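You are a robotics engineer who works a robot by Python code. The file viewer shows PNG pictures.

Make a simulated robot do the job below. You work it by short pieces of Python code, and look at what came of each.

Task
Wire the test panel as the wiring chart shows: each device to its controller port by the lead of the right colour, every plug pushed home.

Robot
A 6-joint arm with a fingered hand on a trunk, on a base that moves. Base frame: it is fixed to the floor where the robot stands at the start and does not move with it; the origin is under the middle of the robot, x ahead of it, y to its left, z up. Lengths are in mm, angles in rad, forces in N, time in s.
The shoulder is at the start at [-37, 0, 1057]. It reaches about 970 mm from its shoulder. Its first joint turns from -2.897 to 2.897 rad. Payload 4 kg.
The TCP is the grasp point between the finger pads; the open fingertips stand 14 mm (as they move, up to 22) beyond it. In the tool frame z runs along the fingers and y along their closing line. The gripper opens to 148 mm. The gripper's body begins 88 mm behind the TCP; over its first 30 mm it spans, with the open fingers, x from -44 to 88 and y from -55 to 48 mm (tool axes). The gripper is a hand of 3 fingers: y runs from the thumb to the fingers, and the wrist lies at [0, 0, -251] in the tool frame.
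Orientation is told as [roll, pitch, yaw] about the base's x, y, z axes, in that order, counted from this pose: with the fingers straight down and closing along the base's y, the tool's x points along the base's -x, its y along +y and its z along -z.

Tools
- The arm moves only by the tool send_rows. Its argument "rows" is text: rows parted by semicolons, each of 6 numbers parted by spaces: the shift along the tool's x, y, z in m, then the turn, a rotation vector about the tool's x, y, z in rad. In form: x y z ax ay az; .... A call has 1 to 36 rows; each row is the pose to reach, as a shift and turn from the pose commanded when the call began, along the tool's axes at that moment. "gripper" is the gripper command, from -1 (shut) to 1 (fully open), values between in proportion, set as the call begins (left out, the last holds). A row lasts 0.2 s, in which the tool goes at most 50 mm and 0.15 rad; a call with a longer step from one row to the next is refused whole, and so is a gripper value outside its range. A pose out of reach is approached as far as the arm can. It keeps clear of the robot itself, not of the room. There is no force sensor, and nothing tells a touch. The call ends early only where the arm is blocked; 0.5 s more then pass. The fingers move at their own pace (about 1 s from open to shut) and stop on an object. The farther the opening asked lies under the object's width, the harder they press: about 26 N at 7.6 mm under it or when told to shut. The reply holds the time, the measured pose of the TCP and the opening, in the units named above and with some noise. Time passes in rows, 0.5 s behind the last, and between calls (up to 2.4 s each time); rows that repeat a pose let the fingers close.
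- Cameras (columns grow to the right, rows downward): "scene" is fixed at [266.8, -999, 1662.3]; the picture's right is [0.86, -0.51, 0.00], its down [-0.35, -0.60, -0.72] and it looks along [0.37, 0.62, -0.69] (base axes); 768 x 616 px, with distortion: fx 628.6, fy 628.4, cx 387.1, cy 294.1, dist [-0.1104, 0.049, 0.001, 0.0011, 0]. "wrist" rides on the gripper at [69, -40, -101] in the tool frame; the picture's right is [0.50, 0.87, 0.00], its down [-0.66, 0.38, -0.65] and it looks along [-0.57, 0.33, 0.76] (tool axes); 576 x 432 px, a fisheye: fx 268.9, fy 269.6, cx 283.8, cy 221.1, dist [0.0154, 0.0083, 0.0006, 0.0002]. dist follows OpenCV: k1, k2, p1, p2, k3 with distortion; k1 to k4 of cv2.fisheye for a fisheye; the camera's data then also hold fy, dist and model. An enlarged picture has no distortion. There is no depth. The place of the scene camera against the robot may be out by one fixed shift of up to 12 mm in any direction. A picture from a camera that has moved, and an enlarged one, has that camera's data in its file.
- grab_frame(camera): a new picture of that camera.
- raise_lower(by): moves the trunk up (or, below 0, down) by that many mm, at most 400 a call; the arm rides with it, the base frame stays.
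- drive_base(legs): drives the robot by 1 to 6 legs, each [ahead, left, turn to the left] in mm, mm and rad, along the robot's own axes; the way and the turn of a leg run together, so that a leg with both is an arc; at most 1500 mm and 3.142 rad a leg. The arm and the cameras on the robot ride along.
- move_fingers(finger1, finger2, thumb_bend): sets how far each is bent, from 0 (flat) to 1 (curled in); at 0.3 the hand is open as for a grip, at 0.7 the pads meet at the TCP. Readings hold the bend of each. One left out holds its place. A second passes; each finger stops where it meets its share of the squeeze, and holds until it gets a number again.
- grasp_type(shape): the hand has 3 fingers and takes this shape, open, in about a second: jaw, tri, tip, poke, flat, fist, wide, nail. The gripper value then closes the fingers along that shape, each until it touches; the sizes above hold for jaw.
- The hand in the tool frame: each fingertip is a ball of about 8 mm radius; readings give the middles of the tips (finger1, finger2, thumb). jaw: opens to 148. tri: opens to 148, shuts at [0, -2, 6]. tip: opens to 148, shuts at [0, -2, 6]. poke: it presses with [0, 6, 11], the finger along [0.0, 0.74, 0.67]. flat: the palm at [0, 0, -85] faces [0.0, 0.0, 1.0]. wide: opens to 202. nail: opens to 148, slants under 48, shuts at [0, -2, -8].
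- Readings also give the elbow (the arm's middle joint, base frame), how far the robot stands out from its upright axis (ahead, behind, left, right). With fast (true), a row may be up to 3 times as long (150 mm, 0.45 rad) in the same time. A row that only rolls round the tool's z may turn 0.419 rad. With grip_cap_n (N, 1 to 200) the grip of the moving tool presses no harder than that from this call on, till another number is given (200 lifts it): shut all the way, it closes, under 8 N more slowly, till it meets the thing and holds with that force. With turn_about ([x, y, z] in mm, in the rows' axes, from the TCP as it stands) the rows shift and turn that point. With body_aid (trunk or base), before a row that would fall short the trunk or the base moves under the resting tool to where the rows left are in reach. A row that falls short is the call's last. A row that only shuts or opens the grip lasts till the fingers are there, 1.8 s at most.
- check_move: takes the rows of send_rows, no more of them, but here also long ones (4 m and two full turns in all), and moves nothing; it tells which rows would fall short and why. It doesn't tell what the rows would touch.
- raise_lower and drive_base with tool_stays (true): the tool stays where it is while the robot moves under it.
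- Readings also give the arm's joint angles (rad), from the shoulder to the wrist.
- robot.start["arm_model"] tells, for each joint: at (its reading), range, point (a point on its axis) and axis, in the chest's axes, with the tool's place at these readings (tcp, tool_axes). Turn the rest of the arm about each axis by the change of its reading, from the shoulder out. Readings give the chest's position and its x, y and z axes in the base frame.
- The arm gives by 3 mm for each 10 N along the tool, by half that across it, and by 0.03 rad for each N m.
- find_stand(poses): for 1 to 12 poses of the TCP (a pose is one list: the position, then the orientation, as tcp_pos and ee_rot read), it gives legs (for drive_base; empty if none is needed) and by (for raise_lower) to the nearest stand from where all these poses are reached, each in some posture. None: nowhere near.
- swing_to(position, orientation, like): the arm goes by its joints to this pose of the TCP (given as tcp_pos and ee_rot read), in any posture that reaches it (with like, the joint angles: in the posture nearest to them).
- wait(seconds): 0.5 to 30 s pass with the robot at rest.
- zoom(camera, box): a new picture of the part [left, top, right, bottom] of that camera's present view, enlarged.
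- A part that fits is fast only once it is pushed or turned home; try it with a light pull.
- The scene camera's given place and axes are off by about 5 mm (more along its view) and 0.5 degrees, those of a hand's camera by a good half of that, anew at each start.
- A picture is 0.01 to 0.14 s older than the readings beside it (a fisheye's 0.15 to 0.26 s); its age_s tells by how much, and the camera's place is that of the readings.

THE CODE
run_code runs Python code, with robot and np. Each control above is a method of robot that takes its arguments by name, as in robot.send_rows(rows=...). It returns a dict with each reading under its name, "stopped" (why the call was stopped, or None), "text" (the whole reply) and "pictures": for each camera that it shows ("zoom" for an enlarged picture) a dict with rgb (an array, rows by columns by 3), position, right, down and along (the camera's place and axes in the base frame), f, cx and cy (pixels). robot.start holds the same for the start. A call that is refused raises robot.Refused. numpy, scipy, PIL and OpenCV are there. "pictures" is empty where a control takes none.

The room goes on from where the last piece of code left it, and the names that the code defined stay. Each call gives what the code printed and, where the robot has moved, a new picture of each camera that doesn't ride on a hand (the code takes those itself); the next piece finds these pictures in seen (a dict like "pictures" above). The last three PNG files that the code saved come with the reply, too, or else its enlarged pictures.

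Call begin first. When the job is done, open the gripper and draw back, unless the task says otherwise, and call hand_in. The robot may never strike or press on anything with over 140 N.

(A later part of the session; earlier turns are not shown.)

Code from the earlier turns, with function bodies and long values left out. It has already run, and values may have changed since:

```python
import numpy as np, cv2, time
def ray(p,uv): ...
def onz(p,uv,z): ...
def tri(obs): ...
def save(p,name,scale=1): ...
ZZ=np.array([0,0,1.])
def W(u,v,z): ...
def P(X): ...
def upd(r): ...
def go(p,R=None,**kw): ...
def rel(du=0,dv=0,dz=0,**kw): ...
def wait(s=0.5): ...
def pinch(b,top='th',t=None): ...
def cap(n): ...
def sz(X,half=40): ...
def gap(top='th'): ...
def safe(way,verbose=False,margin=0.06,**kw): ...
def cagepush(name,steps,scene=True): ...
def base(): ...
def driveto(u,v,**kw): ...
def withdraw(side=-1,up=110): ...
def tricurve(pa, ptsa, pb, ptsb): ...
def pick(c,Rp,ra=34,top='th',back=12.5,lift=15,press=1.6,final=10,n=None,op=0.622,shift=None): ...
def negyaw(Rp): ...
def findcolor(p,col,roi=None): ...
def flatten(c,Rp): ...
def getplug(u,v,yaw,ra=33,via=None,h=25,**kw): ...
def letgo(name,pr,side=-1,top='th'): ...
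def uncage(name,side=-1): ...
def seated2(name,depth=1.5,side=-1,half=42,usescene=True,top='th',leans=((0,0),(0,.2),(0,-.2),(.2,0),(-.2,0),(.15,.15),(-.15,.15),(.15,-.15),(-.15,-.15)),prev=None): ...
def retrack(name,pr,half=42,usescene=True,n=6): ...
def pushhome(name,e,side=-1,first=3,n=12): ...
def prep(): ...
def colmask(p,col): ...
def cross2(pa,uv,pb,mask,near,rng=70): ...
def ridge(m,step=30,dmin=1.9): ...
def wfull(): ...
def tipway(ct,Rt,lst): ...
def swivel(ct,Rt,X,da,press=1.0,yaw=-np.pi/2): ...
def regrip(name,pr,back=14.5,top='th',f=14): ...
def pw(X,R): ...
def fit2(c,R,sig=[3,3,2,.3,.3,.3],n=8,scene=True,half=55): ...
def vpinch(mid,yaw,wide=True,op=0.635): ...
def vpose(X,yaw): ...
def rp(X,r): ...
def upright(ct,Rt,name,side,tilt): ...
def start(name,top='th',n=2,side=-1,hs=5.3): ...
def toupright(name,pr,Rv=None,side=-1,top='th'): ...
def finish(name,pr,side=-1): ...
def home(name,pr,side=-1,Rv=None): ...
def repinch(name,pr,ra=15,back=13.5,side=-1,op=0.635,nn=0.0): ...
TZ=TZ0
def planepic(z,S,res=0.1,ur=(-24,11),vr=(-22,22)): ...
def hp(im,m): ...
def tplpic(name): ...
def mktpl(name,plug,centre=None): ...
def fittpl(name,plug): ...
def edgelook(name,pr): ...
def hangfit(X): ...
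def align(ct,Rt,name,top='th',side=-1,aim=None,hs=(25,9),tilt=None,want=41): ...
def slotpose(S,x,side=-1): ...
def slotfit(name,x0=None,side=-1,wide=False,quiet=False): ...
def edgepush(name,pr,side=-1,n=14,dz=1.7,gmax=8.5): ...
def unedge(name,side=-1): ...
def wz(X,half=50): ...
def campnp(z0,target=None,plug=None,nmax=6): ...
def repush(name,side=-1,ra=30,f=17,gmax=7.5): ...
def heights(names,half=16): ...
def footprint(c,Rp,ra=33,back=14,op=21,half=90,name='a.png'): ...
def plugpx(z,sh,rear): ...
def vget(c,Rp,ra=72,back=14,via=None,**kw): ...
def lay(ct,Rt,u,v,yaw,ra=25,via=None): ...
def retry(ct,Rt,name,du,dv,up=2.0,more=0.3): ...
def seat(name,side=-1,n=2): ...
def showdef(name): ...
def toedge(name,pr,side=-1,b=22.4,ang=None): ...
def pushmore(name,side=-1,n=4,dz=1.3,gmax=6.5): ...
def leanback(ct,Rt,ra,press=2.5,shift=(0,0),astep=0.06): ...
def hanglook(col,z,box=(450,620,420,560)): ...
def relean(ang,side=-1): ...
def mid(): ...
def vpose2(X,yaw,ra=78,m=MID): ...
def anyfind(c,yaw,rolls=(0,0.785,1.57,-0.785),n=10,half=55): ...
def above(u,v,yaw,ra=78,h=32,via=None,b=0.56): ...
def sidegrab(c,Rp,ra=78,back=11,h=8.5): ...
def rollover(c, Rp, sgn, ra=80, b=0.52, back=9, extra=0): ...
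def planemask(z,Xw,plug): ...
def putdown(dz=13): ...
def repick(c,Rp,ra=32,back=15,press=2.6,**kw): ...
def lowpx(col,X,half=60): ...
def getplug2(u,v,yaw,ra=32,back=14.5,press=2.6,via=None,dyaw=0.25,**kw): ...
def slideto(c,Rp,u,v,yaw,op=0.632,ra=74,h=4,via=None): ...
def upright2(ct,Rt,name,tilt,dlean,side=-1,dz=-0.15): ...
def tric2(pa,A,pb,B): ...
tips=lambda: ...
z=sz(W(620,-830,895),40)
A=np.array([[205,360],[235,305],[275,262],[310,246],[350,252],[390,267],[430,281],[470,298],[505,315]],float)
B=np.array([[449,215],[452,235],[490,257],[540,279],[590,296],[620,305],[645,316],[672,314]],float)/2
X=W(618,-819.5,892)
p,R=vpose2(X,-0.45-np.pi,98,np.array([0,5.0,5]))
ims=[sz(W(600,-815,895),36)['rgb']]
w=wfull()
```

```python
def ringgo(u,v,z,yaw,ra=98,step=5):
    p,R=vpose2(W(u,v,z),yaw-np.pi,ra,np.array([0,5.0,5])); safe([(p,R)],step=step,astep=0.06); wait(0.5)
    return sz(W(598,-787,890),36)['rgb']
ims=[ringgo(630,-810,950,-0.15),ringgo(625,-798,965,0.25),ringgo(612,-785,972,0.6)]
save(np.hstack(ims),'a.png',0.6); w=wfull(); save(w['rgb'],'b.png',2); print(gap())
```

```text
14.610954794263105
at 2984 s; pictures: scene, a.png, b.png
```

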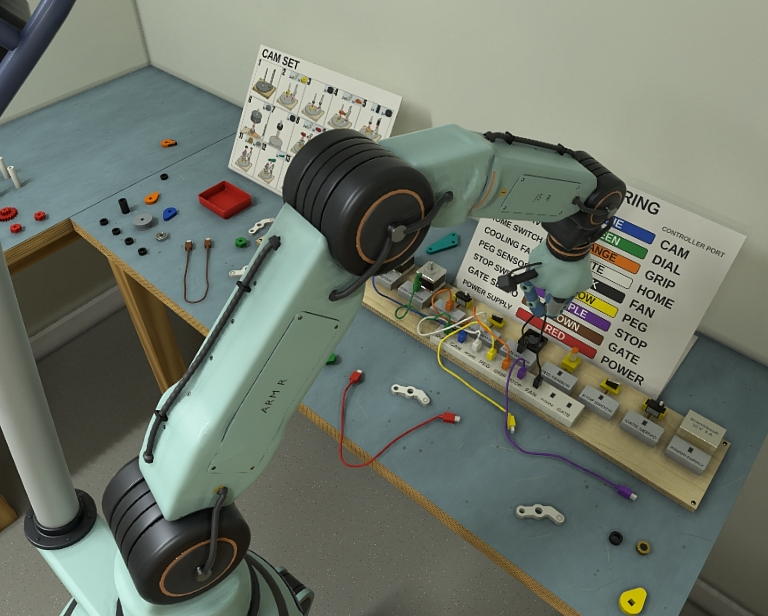

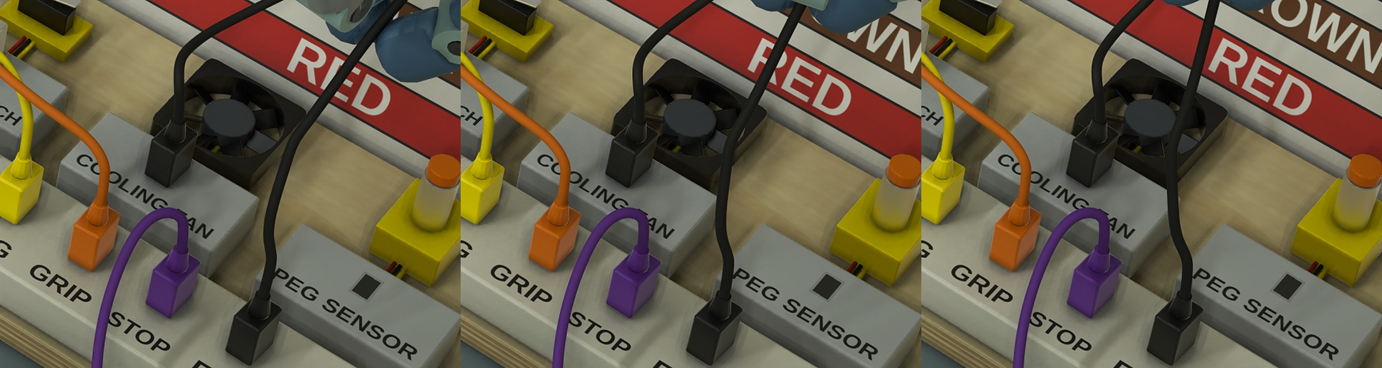

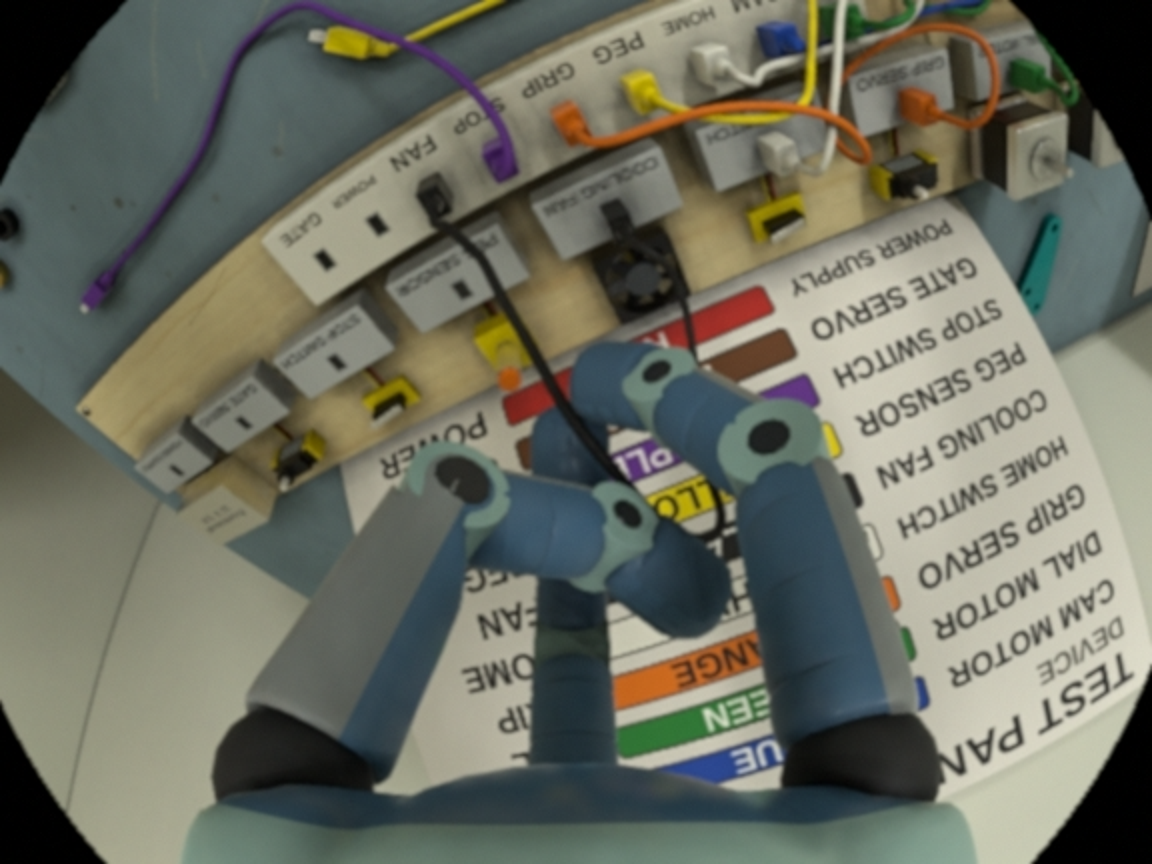

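```python
ims=[ringgo(595,-771,982,0.9),ringgo(570,-755,982,1.0),ringgo(545,-738,968,1.0)]
save(np.hstack(ims),'a.png',0.6); w=wfull(); save(w['rgb'],'b.png',2); print(gap()); z=sz(W(580,-760,930),60); save(z['rgb'],'c.png')
```

```text
14.610954794263105
at 2991 s; pictures: scene, a.png, b.png, c.png
```

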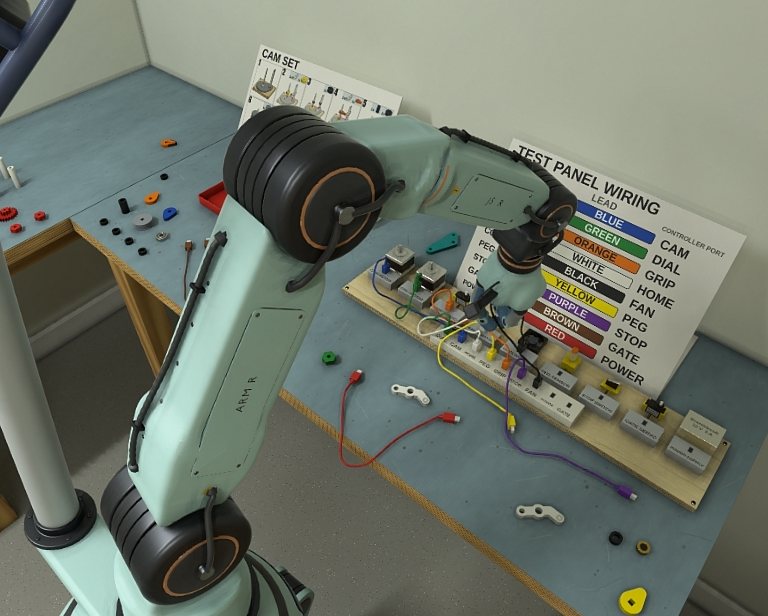

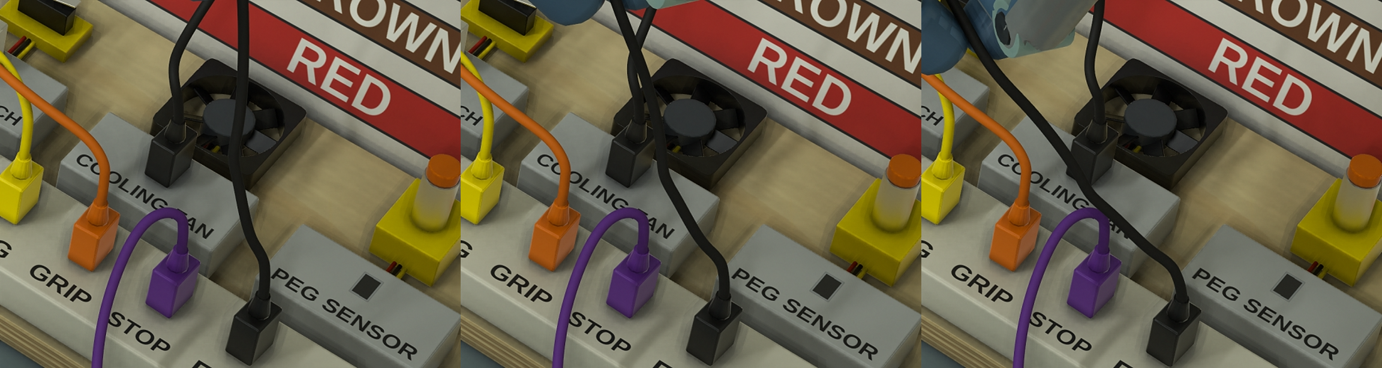

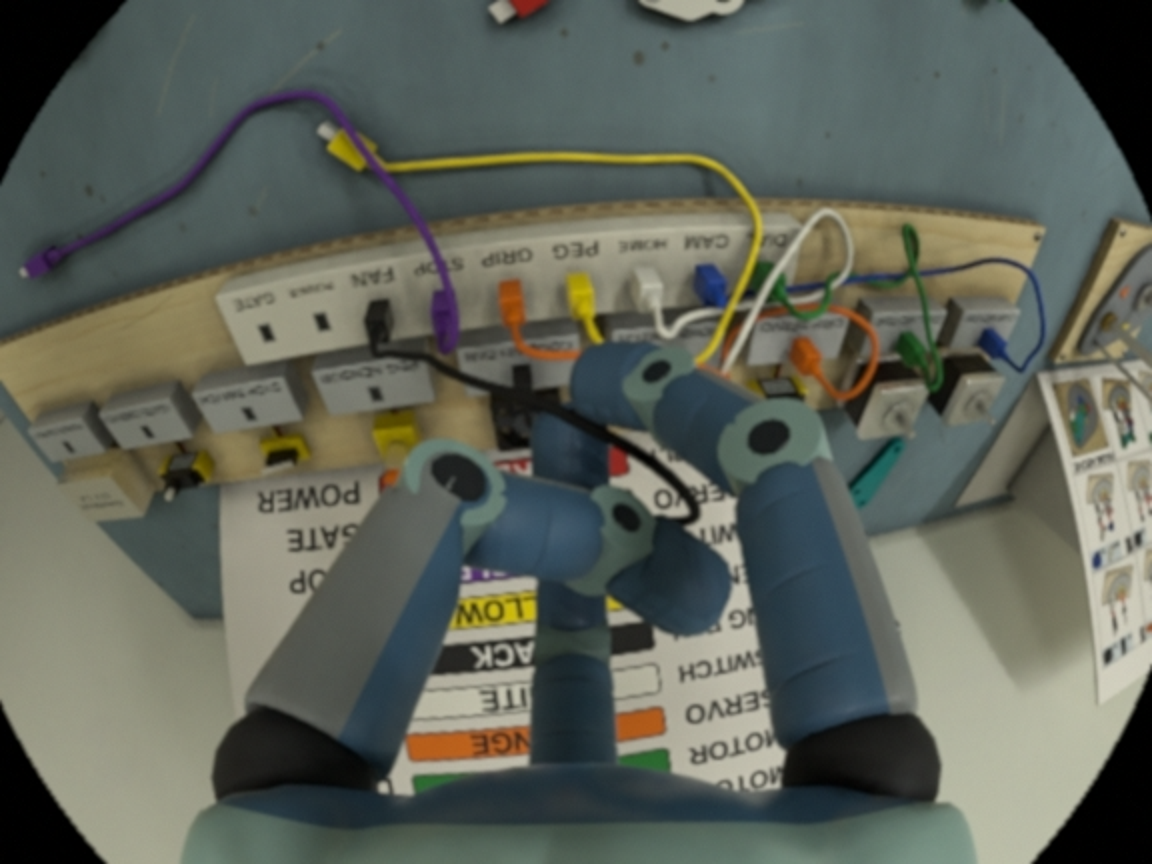

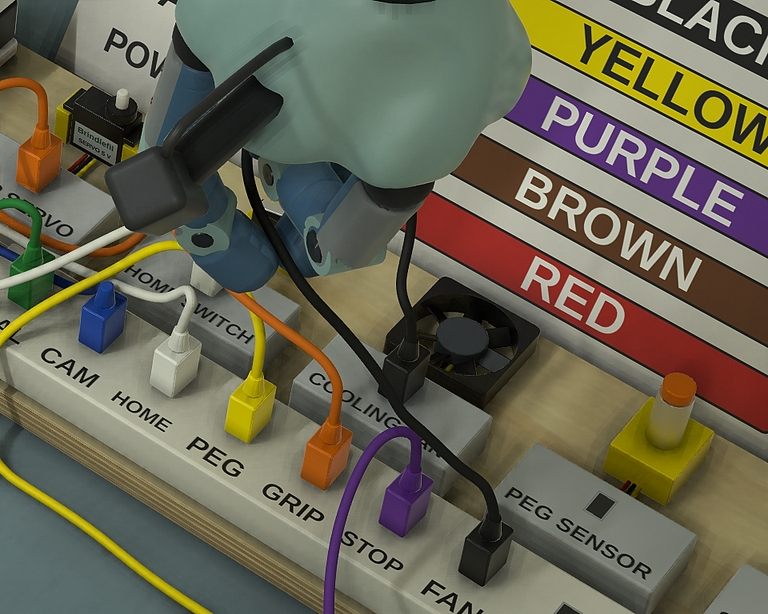

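```python
ims=[ringgo(530,-724,945,1.1),ringgo(520,-714,920,1.1),ringgo(515,-712,895,1.1)]
save(np.hstack(ims),'a.png',0.6); w=wfull(); save(w['rgb'],'b.png',2); print(gap()); z=sz(W(570,-750,900),60); save(z['rgb'],'c.png')
```

```text
14.610954794263105
at 2997 s; pictures: scene, a.png, b.png, c.png
```

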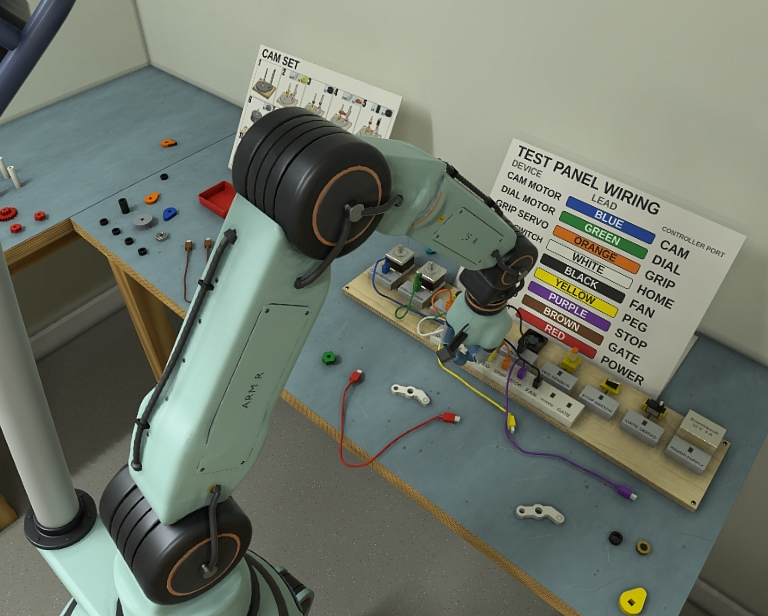

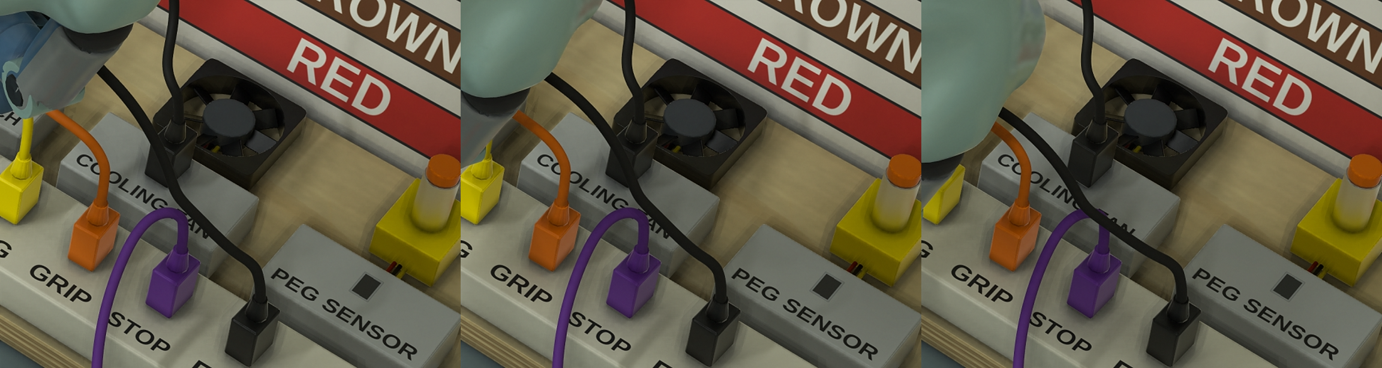

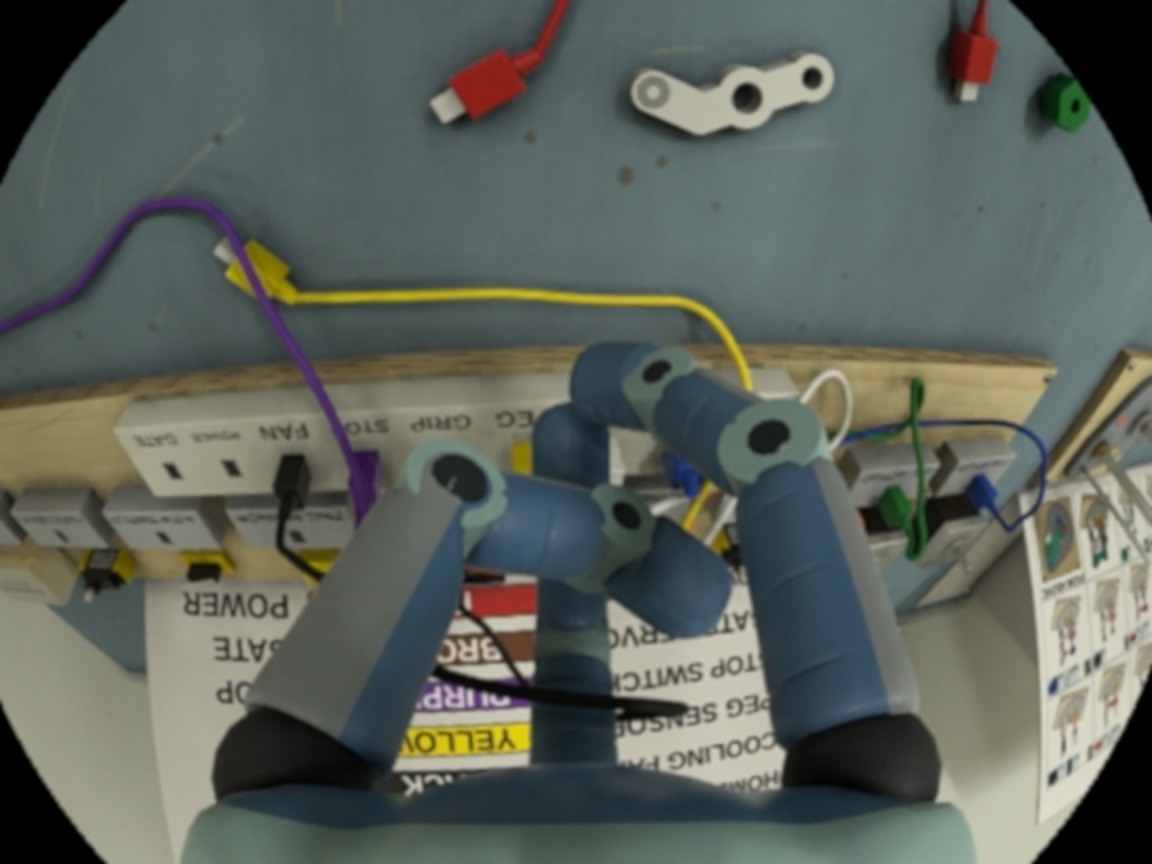

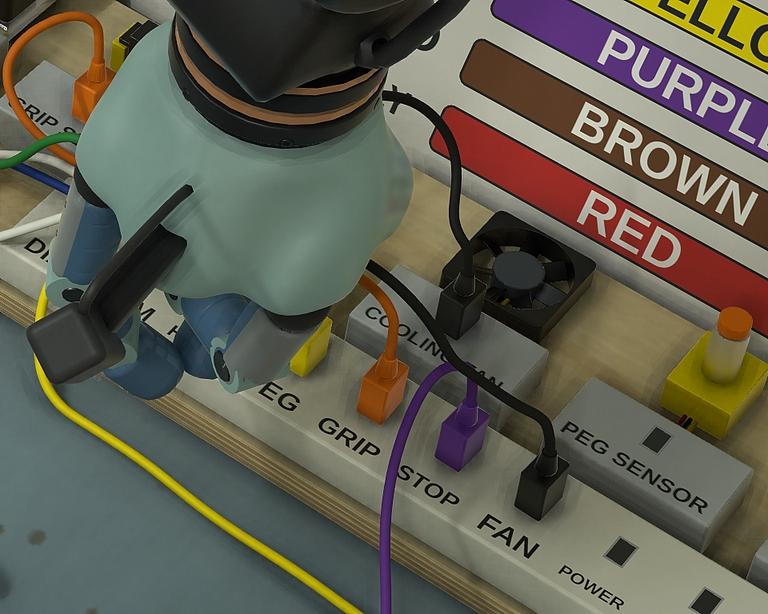

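```python
ims=[ringgo(518,-712,925,1.1)]; pinch(0.6); ringgo(520,-712,940,1.1); pinch(0.45); ims.append(sz(W(570,-750,920),60)['rgb'])
ringgo(520,-712,975,1.1); ims.append(sz(W(570,-750,920),60)['rgb']); w=wfull(); save(w['rgb'],'b.png',2)
save(np.hstack(ims),'a.png',0.6)
```

```text
at 3006 s; pictures: scene, b.png, a.png
```

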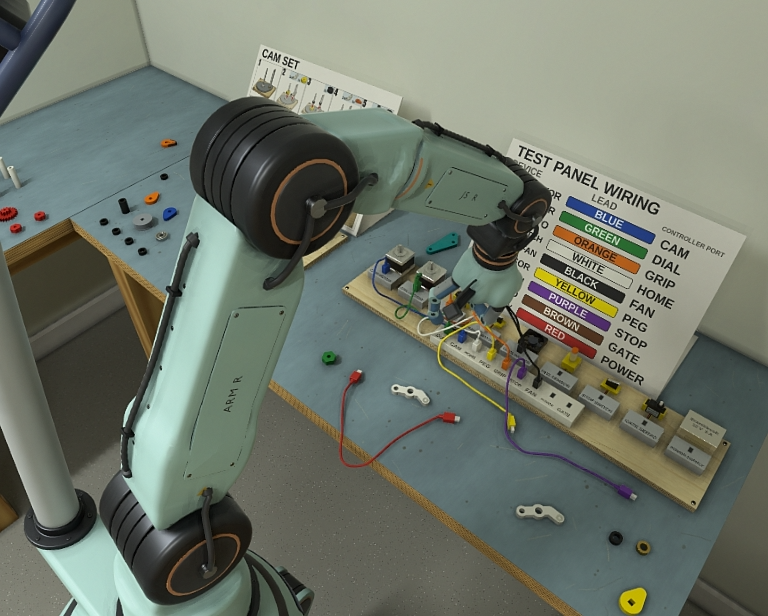

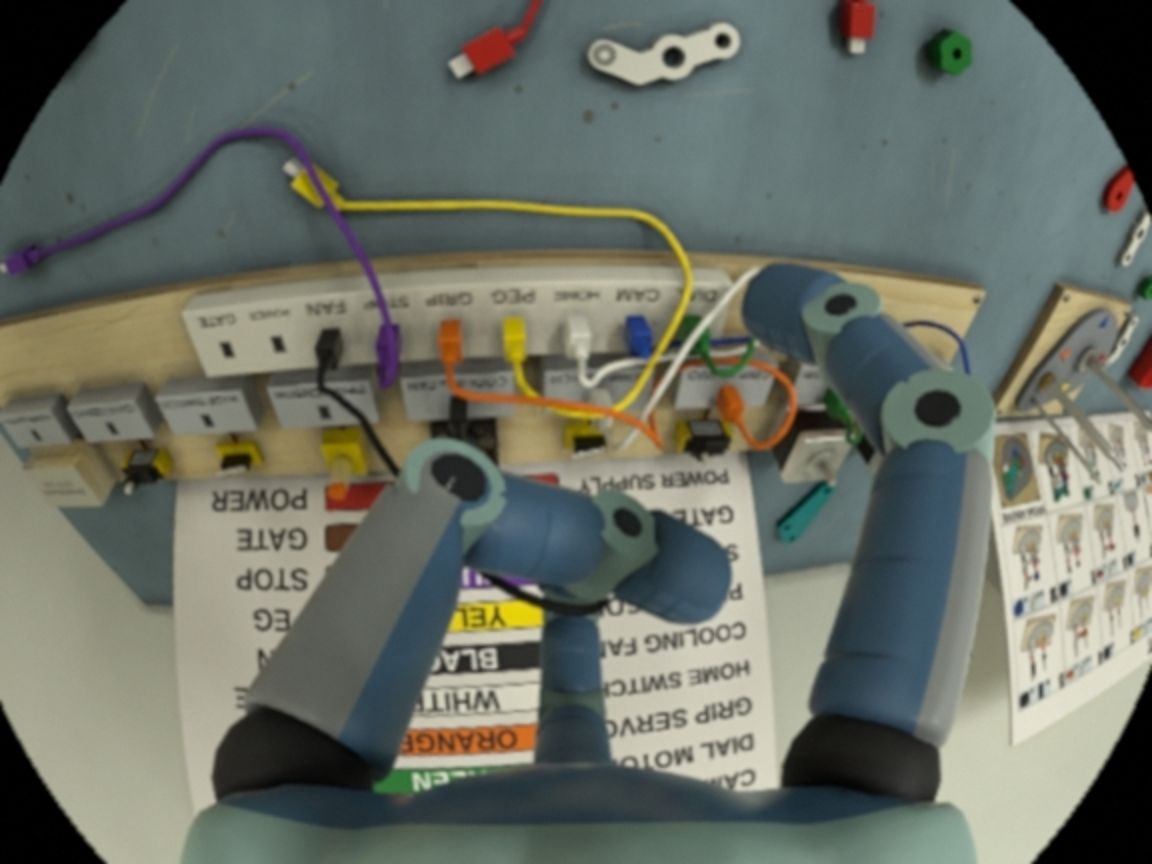

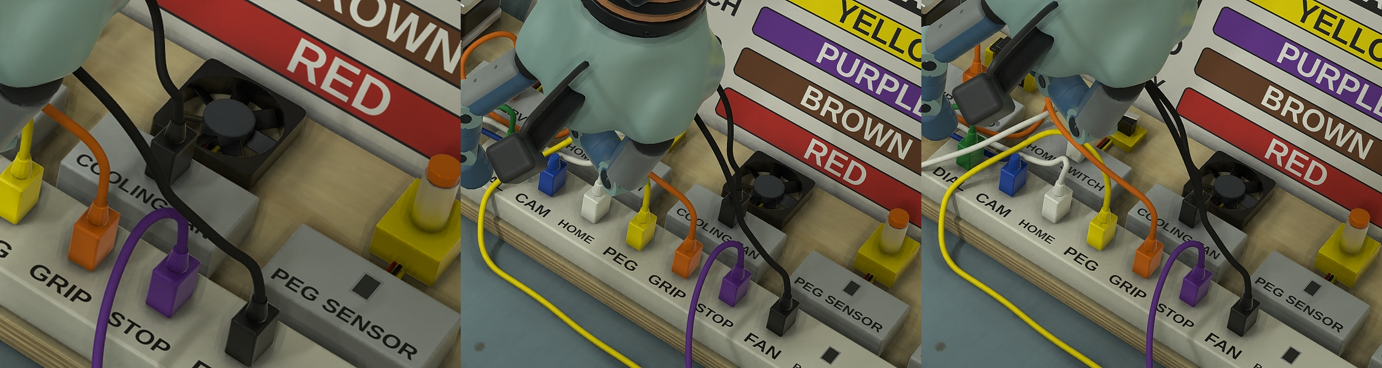

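```python
pinch(0.55)
ims=[ringgo(545,-700,955,0.7),ringgo(570,-680,945,0.35)]
w=wfull(); save(w['rgb'],'b.png',2); z=sz(W(590,-740,920),60); save(z['rgb'],'c.png'); save(np.hstack(ims),'a.png',0.6); print(tips())
```

```text
[array([ 572., -646.,  946.]), array([ 593., -705.,  946.]), array([ 586., -674.,  991.])]
at 3012 s; pictures: scene, b.png, c.png, a.png
```

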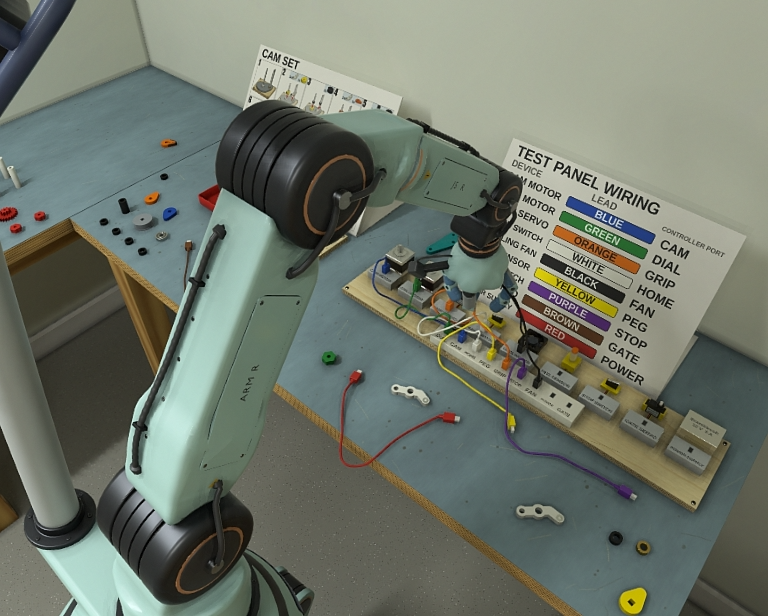

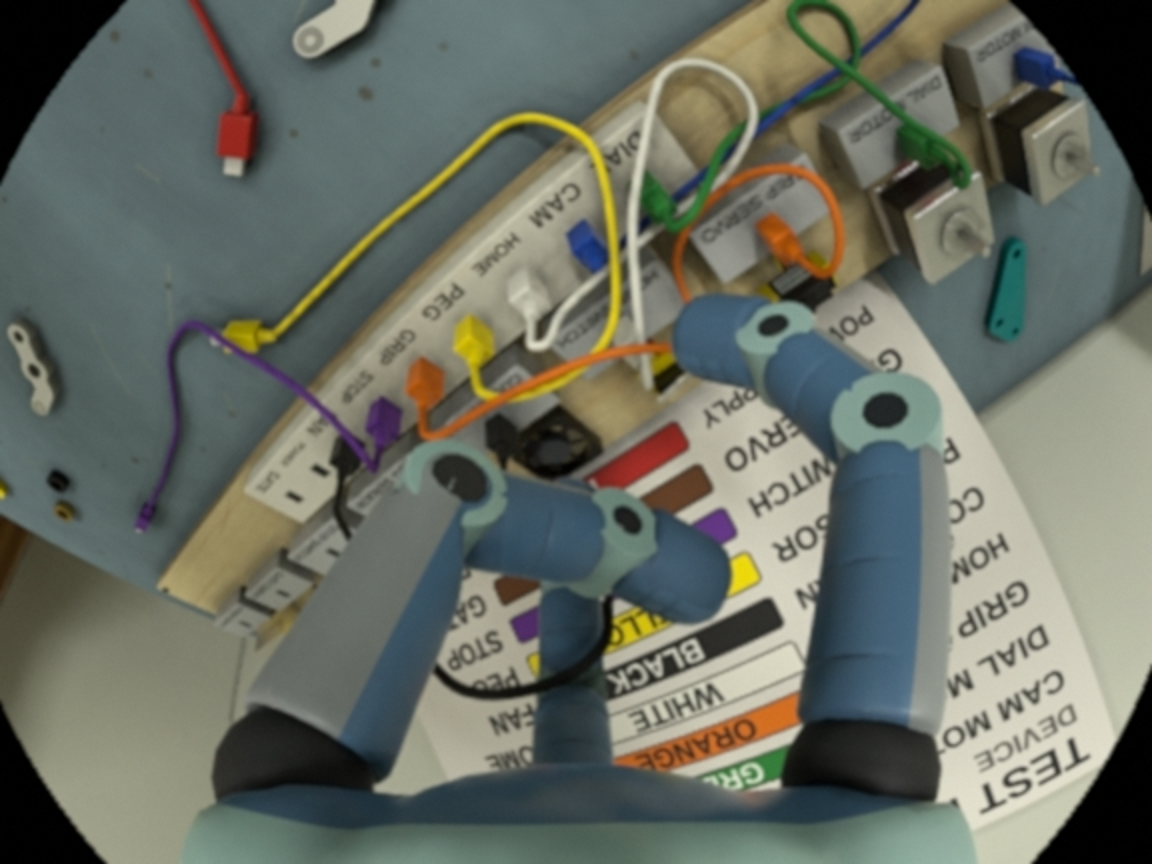

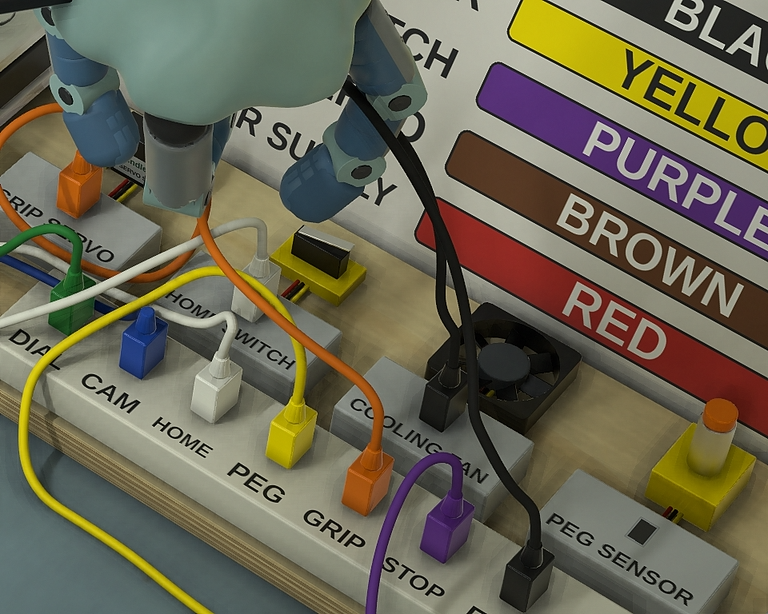

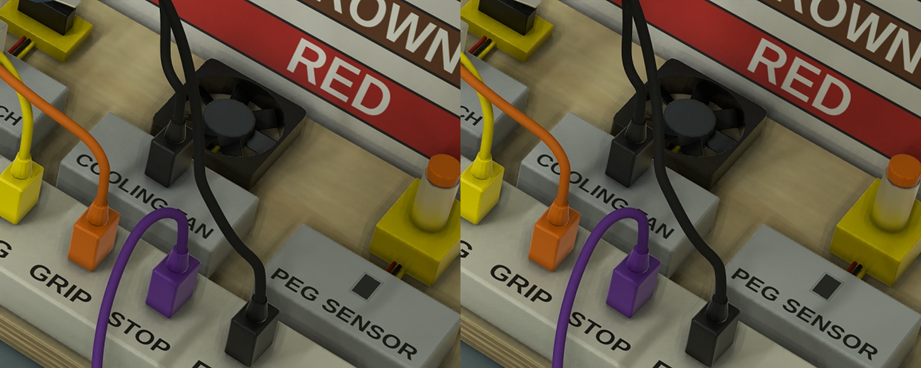

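```python
upd(robot.move_fingers(finger2=0.38)); ims=[]
for d in [(0,-8,22),(0,-8,25),(-5,0,30)]:
    rel(*d,step=6); wait(0.5); ims.append(sz(W(600,-760,940),60)['rgb'])
w=wfull(); save(w['rgb'],'b.png',2); save(np.hstack(ims),'a.png',0.6); print(tips())
```

```text
[array([ 567., -662., 1023.]), array([ 611., -741., 1025.]), array([ 581., -690., 1068.])]
at 3019 s; pictures: scene, b.png, a.png
```

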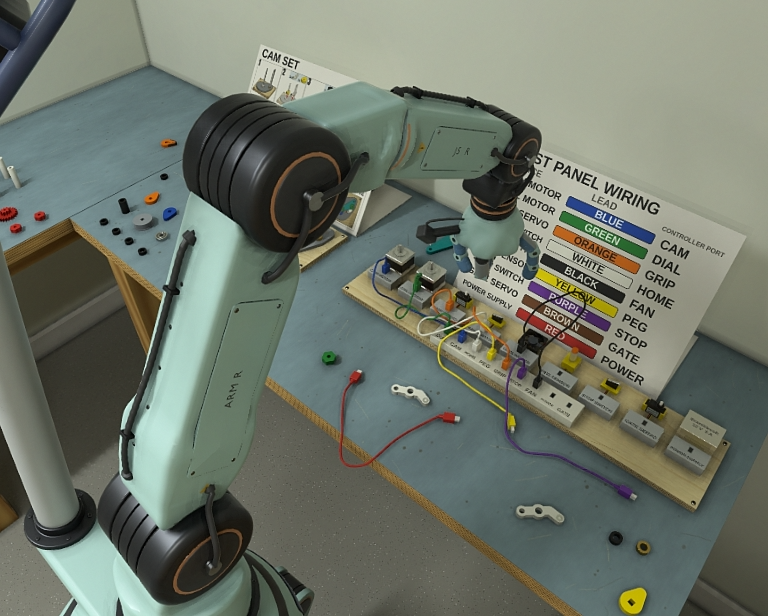

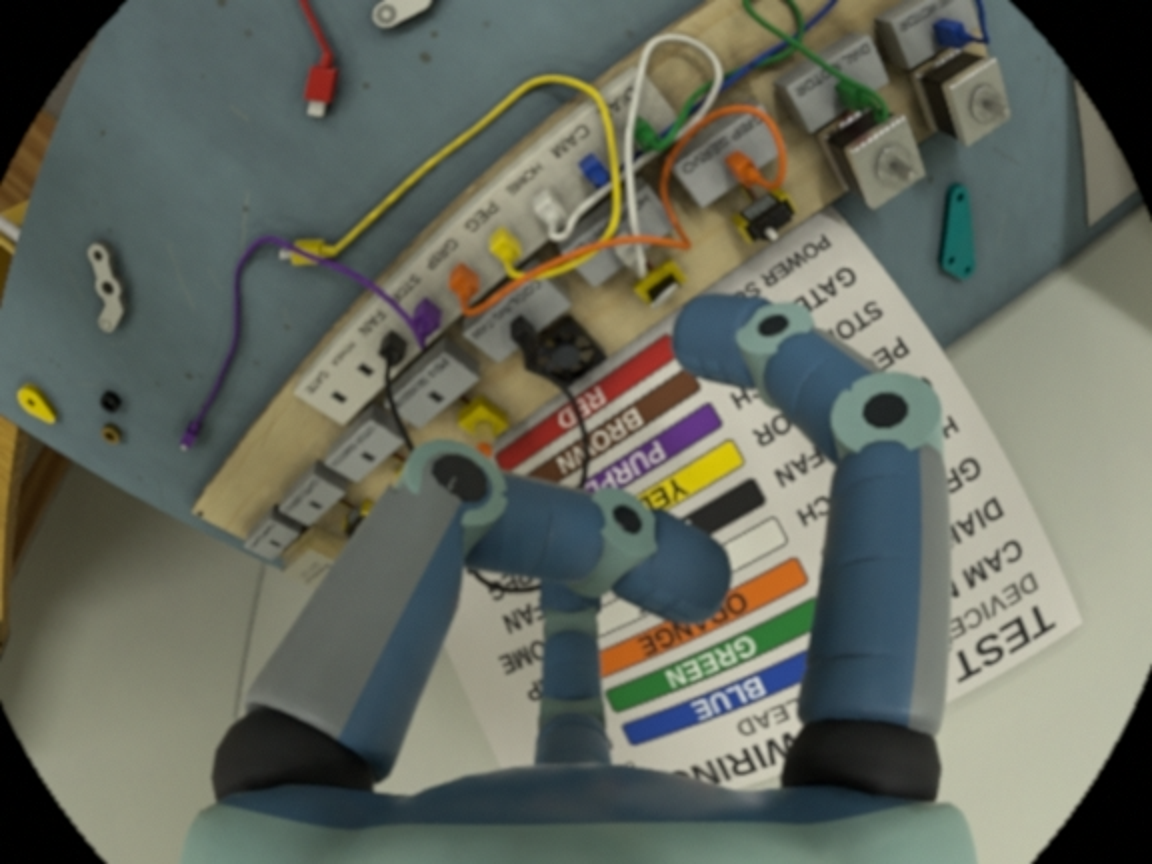

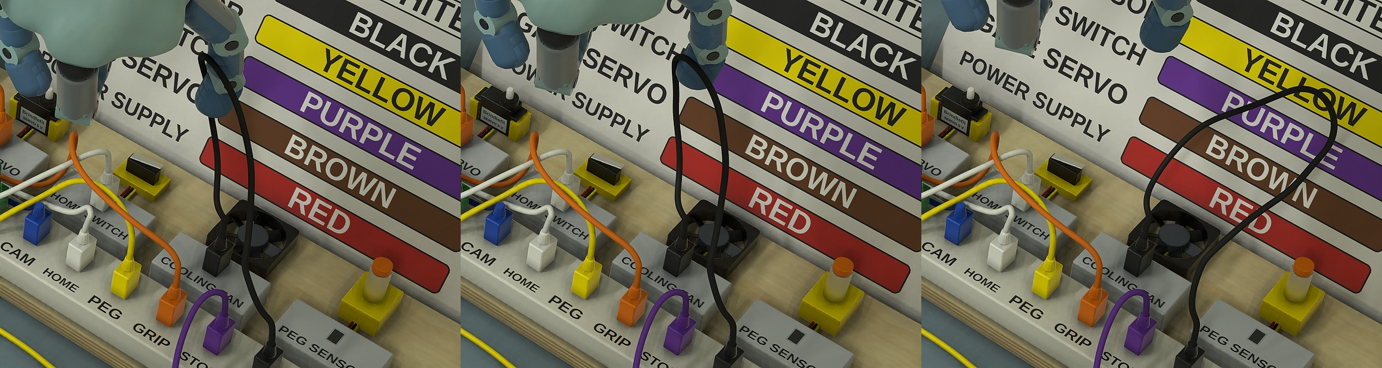

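```python
pinch(0.58)
p,R=vpose2(W(470,-800,960),-2.3,80); safe([(W(500,-720,1040),vpose2(X,-2.6,88)[1]),(p,R)],free=True,astep=0.1); wait(0.5)
w=wfull(); save(w['rgb'],'b.png',2)
z=sz(W(500,-850,830),90); save(z['rgb'],'a.png'); heights(['FAN','dFAN','STOP','GRIP'])
```

```text
FAN [ 0.05 -0.16 -0.68] {'n': 74, 'good': 0.85}
dFAN [ 0.12 -0.29  0.35] {'n': 80, 'good': 0.28}
STOP [-0.02  0.   -2.86] {'n': 70, 'good': 0.31}
GRIP [-0.02  0.03 -1.39] {'n': 74, 'good': 0.5}
at 3022 s; pictures: scene, b.png, a.png
```

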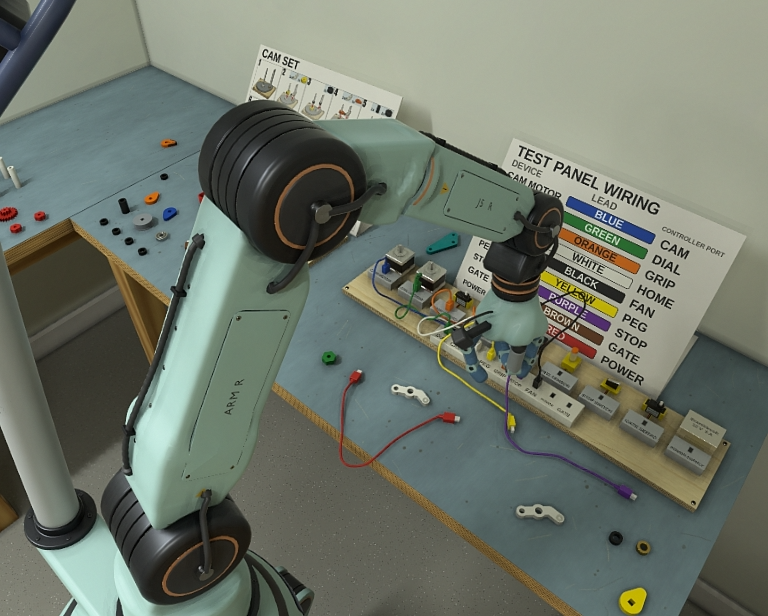

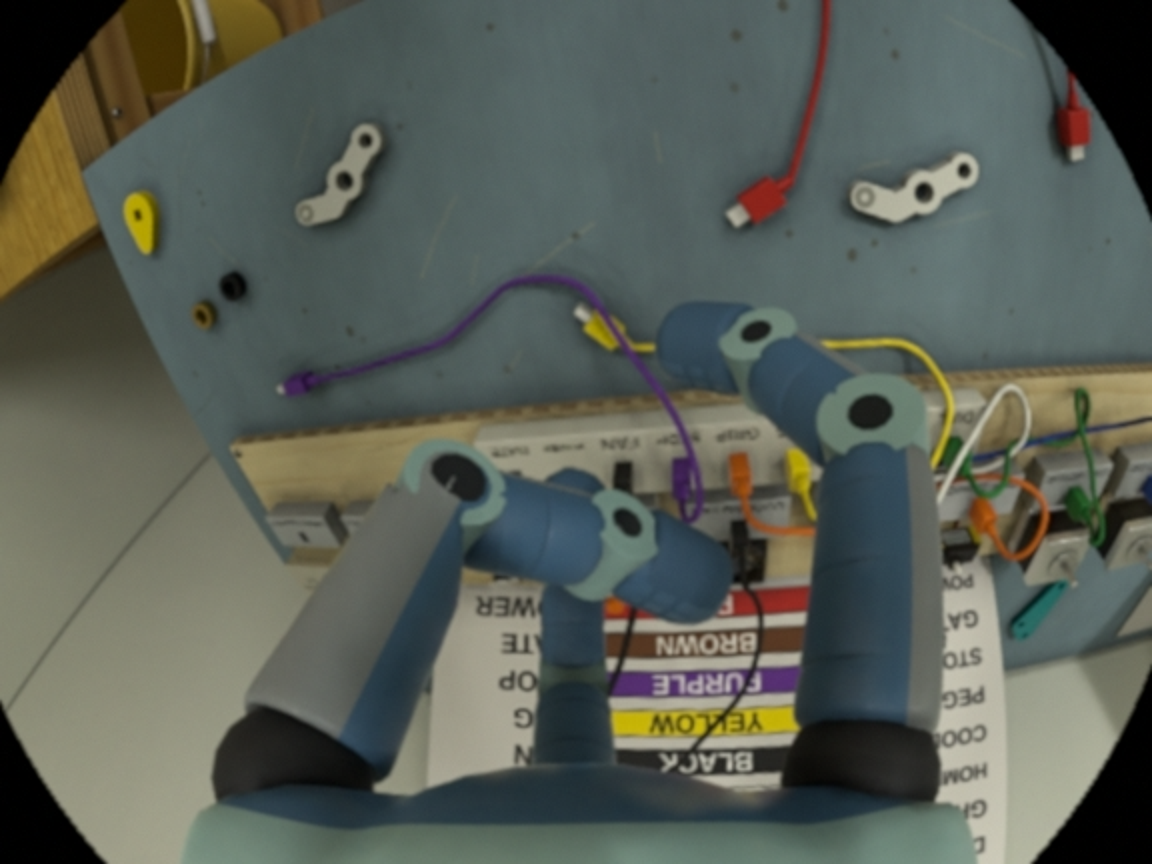

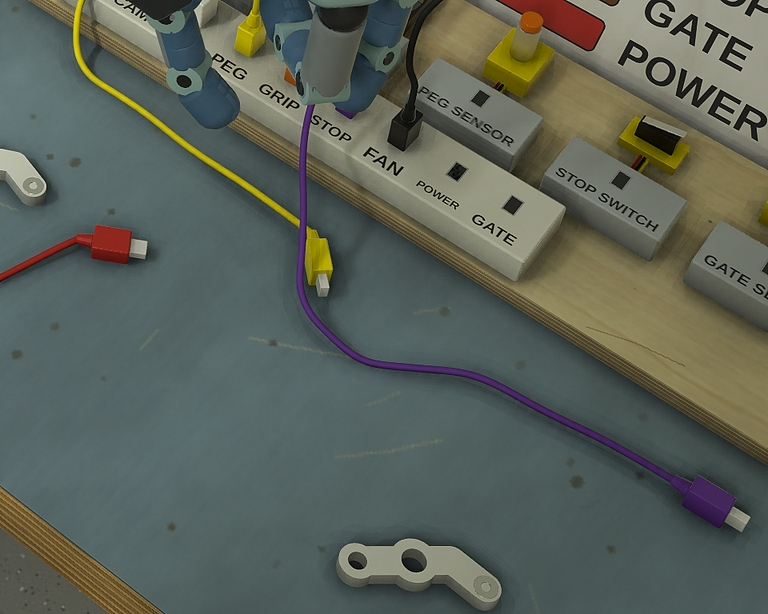

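```python
A=np.array([[309,110],[304,160],[303,210],[301,250],[301,290],[315,322],[345,350],[375,364],[420,368],[465,373],[560,420],[670,478]],float)
B=np.array([[690,520],[700,490],[690,440],[660,390],[625,340],[600,303],[575,283],[540,279],[510,285],[480,310],[445,342],[380,362],[320,378]],float)/2
def tric3(pa,A,pb,B):
    Bd=np.vstack([np.linspace(B[i],B[i+1],30,endpoint=False) for i in range(len(B)-1)]); rb=ray(pb,Bd); ob=np.array(pb['position'],float); oa=np.array(pa['position'],float)
    for a in A:
        da=ray(pa,a); n=np.cross(da,rb); n/=np.linalg.norm(n,axis=1)[:,None]; d=n@(ob-oa); idx=np.where(d[:-1]*d[1:]<=0)[0]
        r=[P(tri([(pa,a),(pb,Bd[i])])[0]).round(0) for i in idx]; print(a,[x for x in r if 815<x[2]<1050])
tric3(z,A,w,B)
print('yellow tip',P(onz(z,np.array([323,290.]),TZ+7)).round(0),'cone',P(onz(z,np.array([309,230.]),TZ+7)).round(0))
for q in [(250,190),(150,120),(85,75)]: print(P(onz(z,np.array(q,float),TZ+2)).round(0))
zz=sz(W(497,-826,830),22); save(zz['rgb'],'a.png'); z2=wz(W(497,-826,830),50); save(z2['rgb'],'b.png')
```

```text
[309. 110.] [array([ 542., -779.,  875.])]
[304. 160.] [array([ 524., -789.,  862.]), array([ 434., -827.,  985.])]
[303. 210.] [array([ 508., -801.,  849.]), array([ 442., -829.,  944.])]
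[301. 250.] [array([ 495., -810.,  839.]), array([ 448., -829.,  910.])]
[301. 290.] [array([ 479., -821.,  835.]), array([ 468., -826.,  852.])]
[315. 322.] [array([ 478., -832.,  819.])]
[345. 350.] [array([ 475., -850.,  819.])]
[375. 364.] [array([ 477., -865.,  819.])]
[420. 368.] [array([ 487., -883.,  824.])]
[465. 373.] [array([ 497., -900.,  825.])]
[560. 420.] [array([ 505., -944.,  823.])]
[670. 478.] []
yellow tip [ 490. -827.  828.] cone [ 515. -803.  828.]
[ 519. -767.  823.]
[ 522. -704.  823.]
[ 524. -661.  823.]
at 3022 s; pictures: a.png, b.png
```

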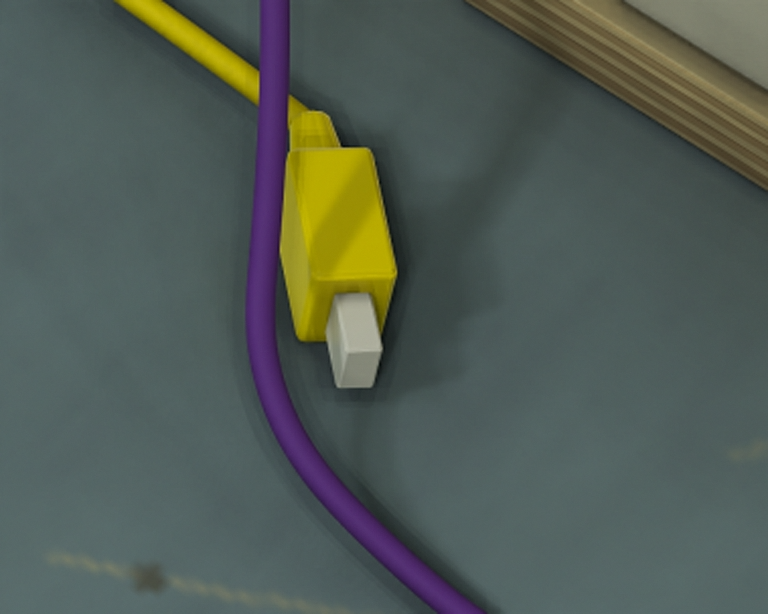

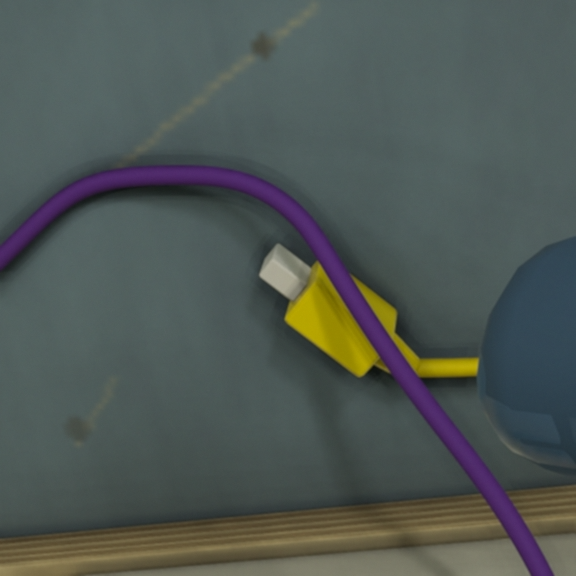

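```python
pinch(0.6)
X=W(540,-651,852); p,R=vpose2(X,-np.pi,84,np.array([0,5.0,5])); safe([(W(500,-700,990),R),(p+ZZ*75,R)],free=True,astep=0.1); wait(0.5)
w=wfull(); save(w['rgb'],'b.png',2); z=sz(W(545,-670,865),40); save(z['rgb'],'a.png')
```

```text
at 3026 s; pictures: scene, b.png, a.png
```

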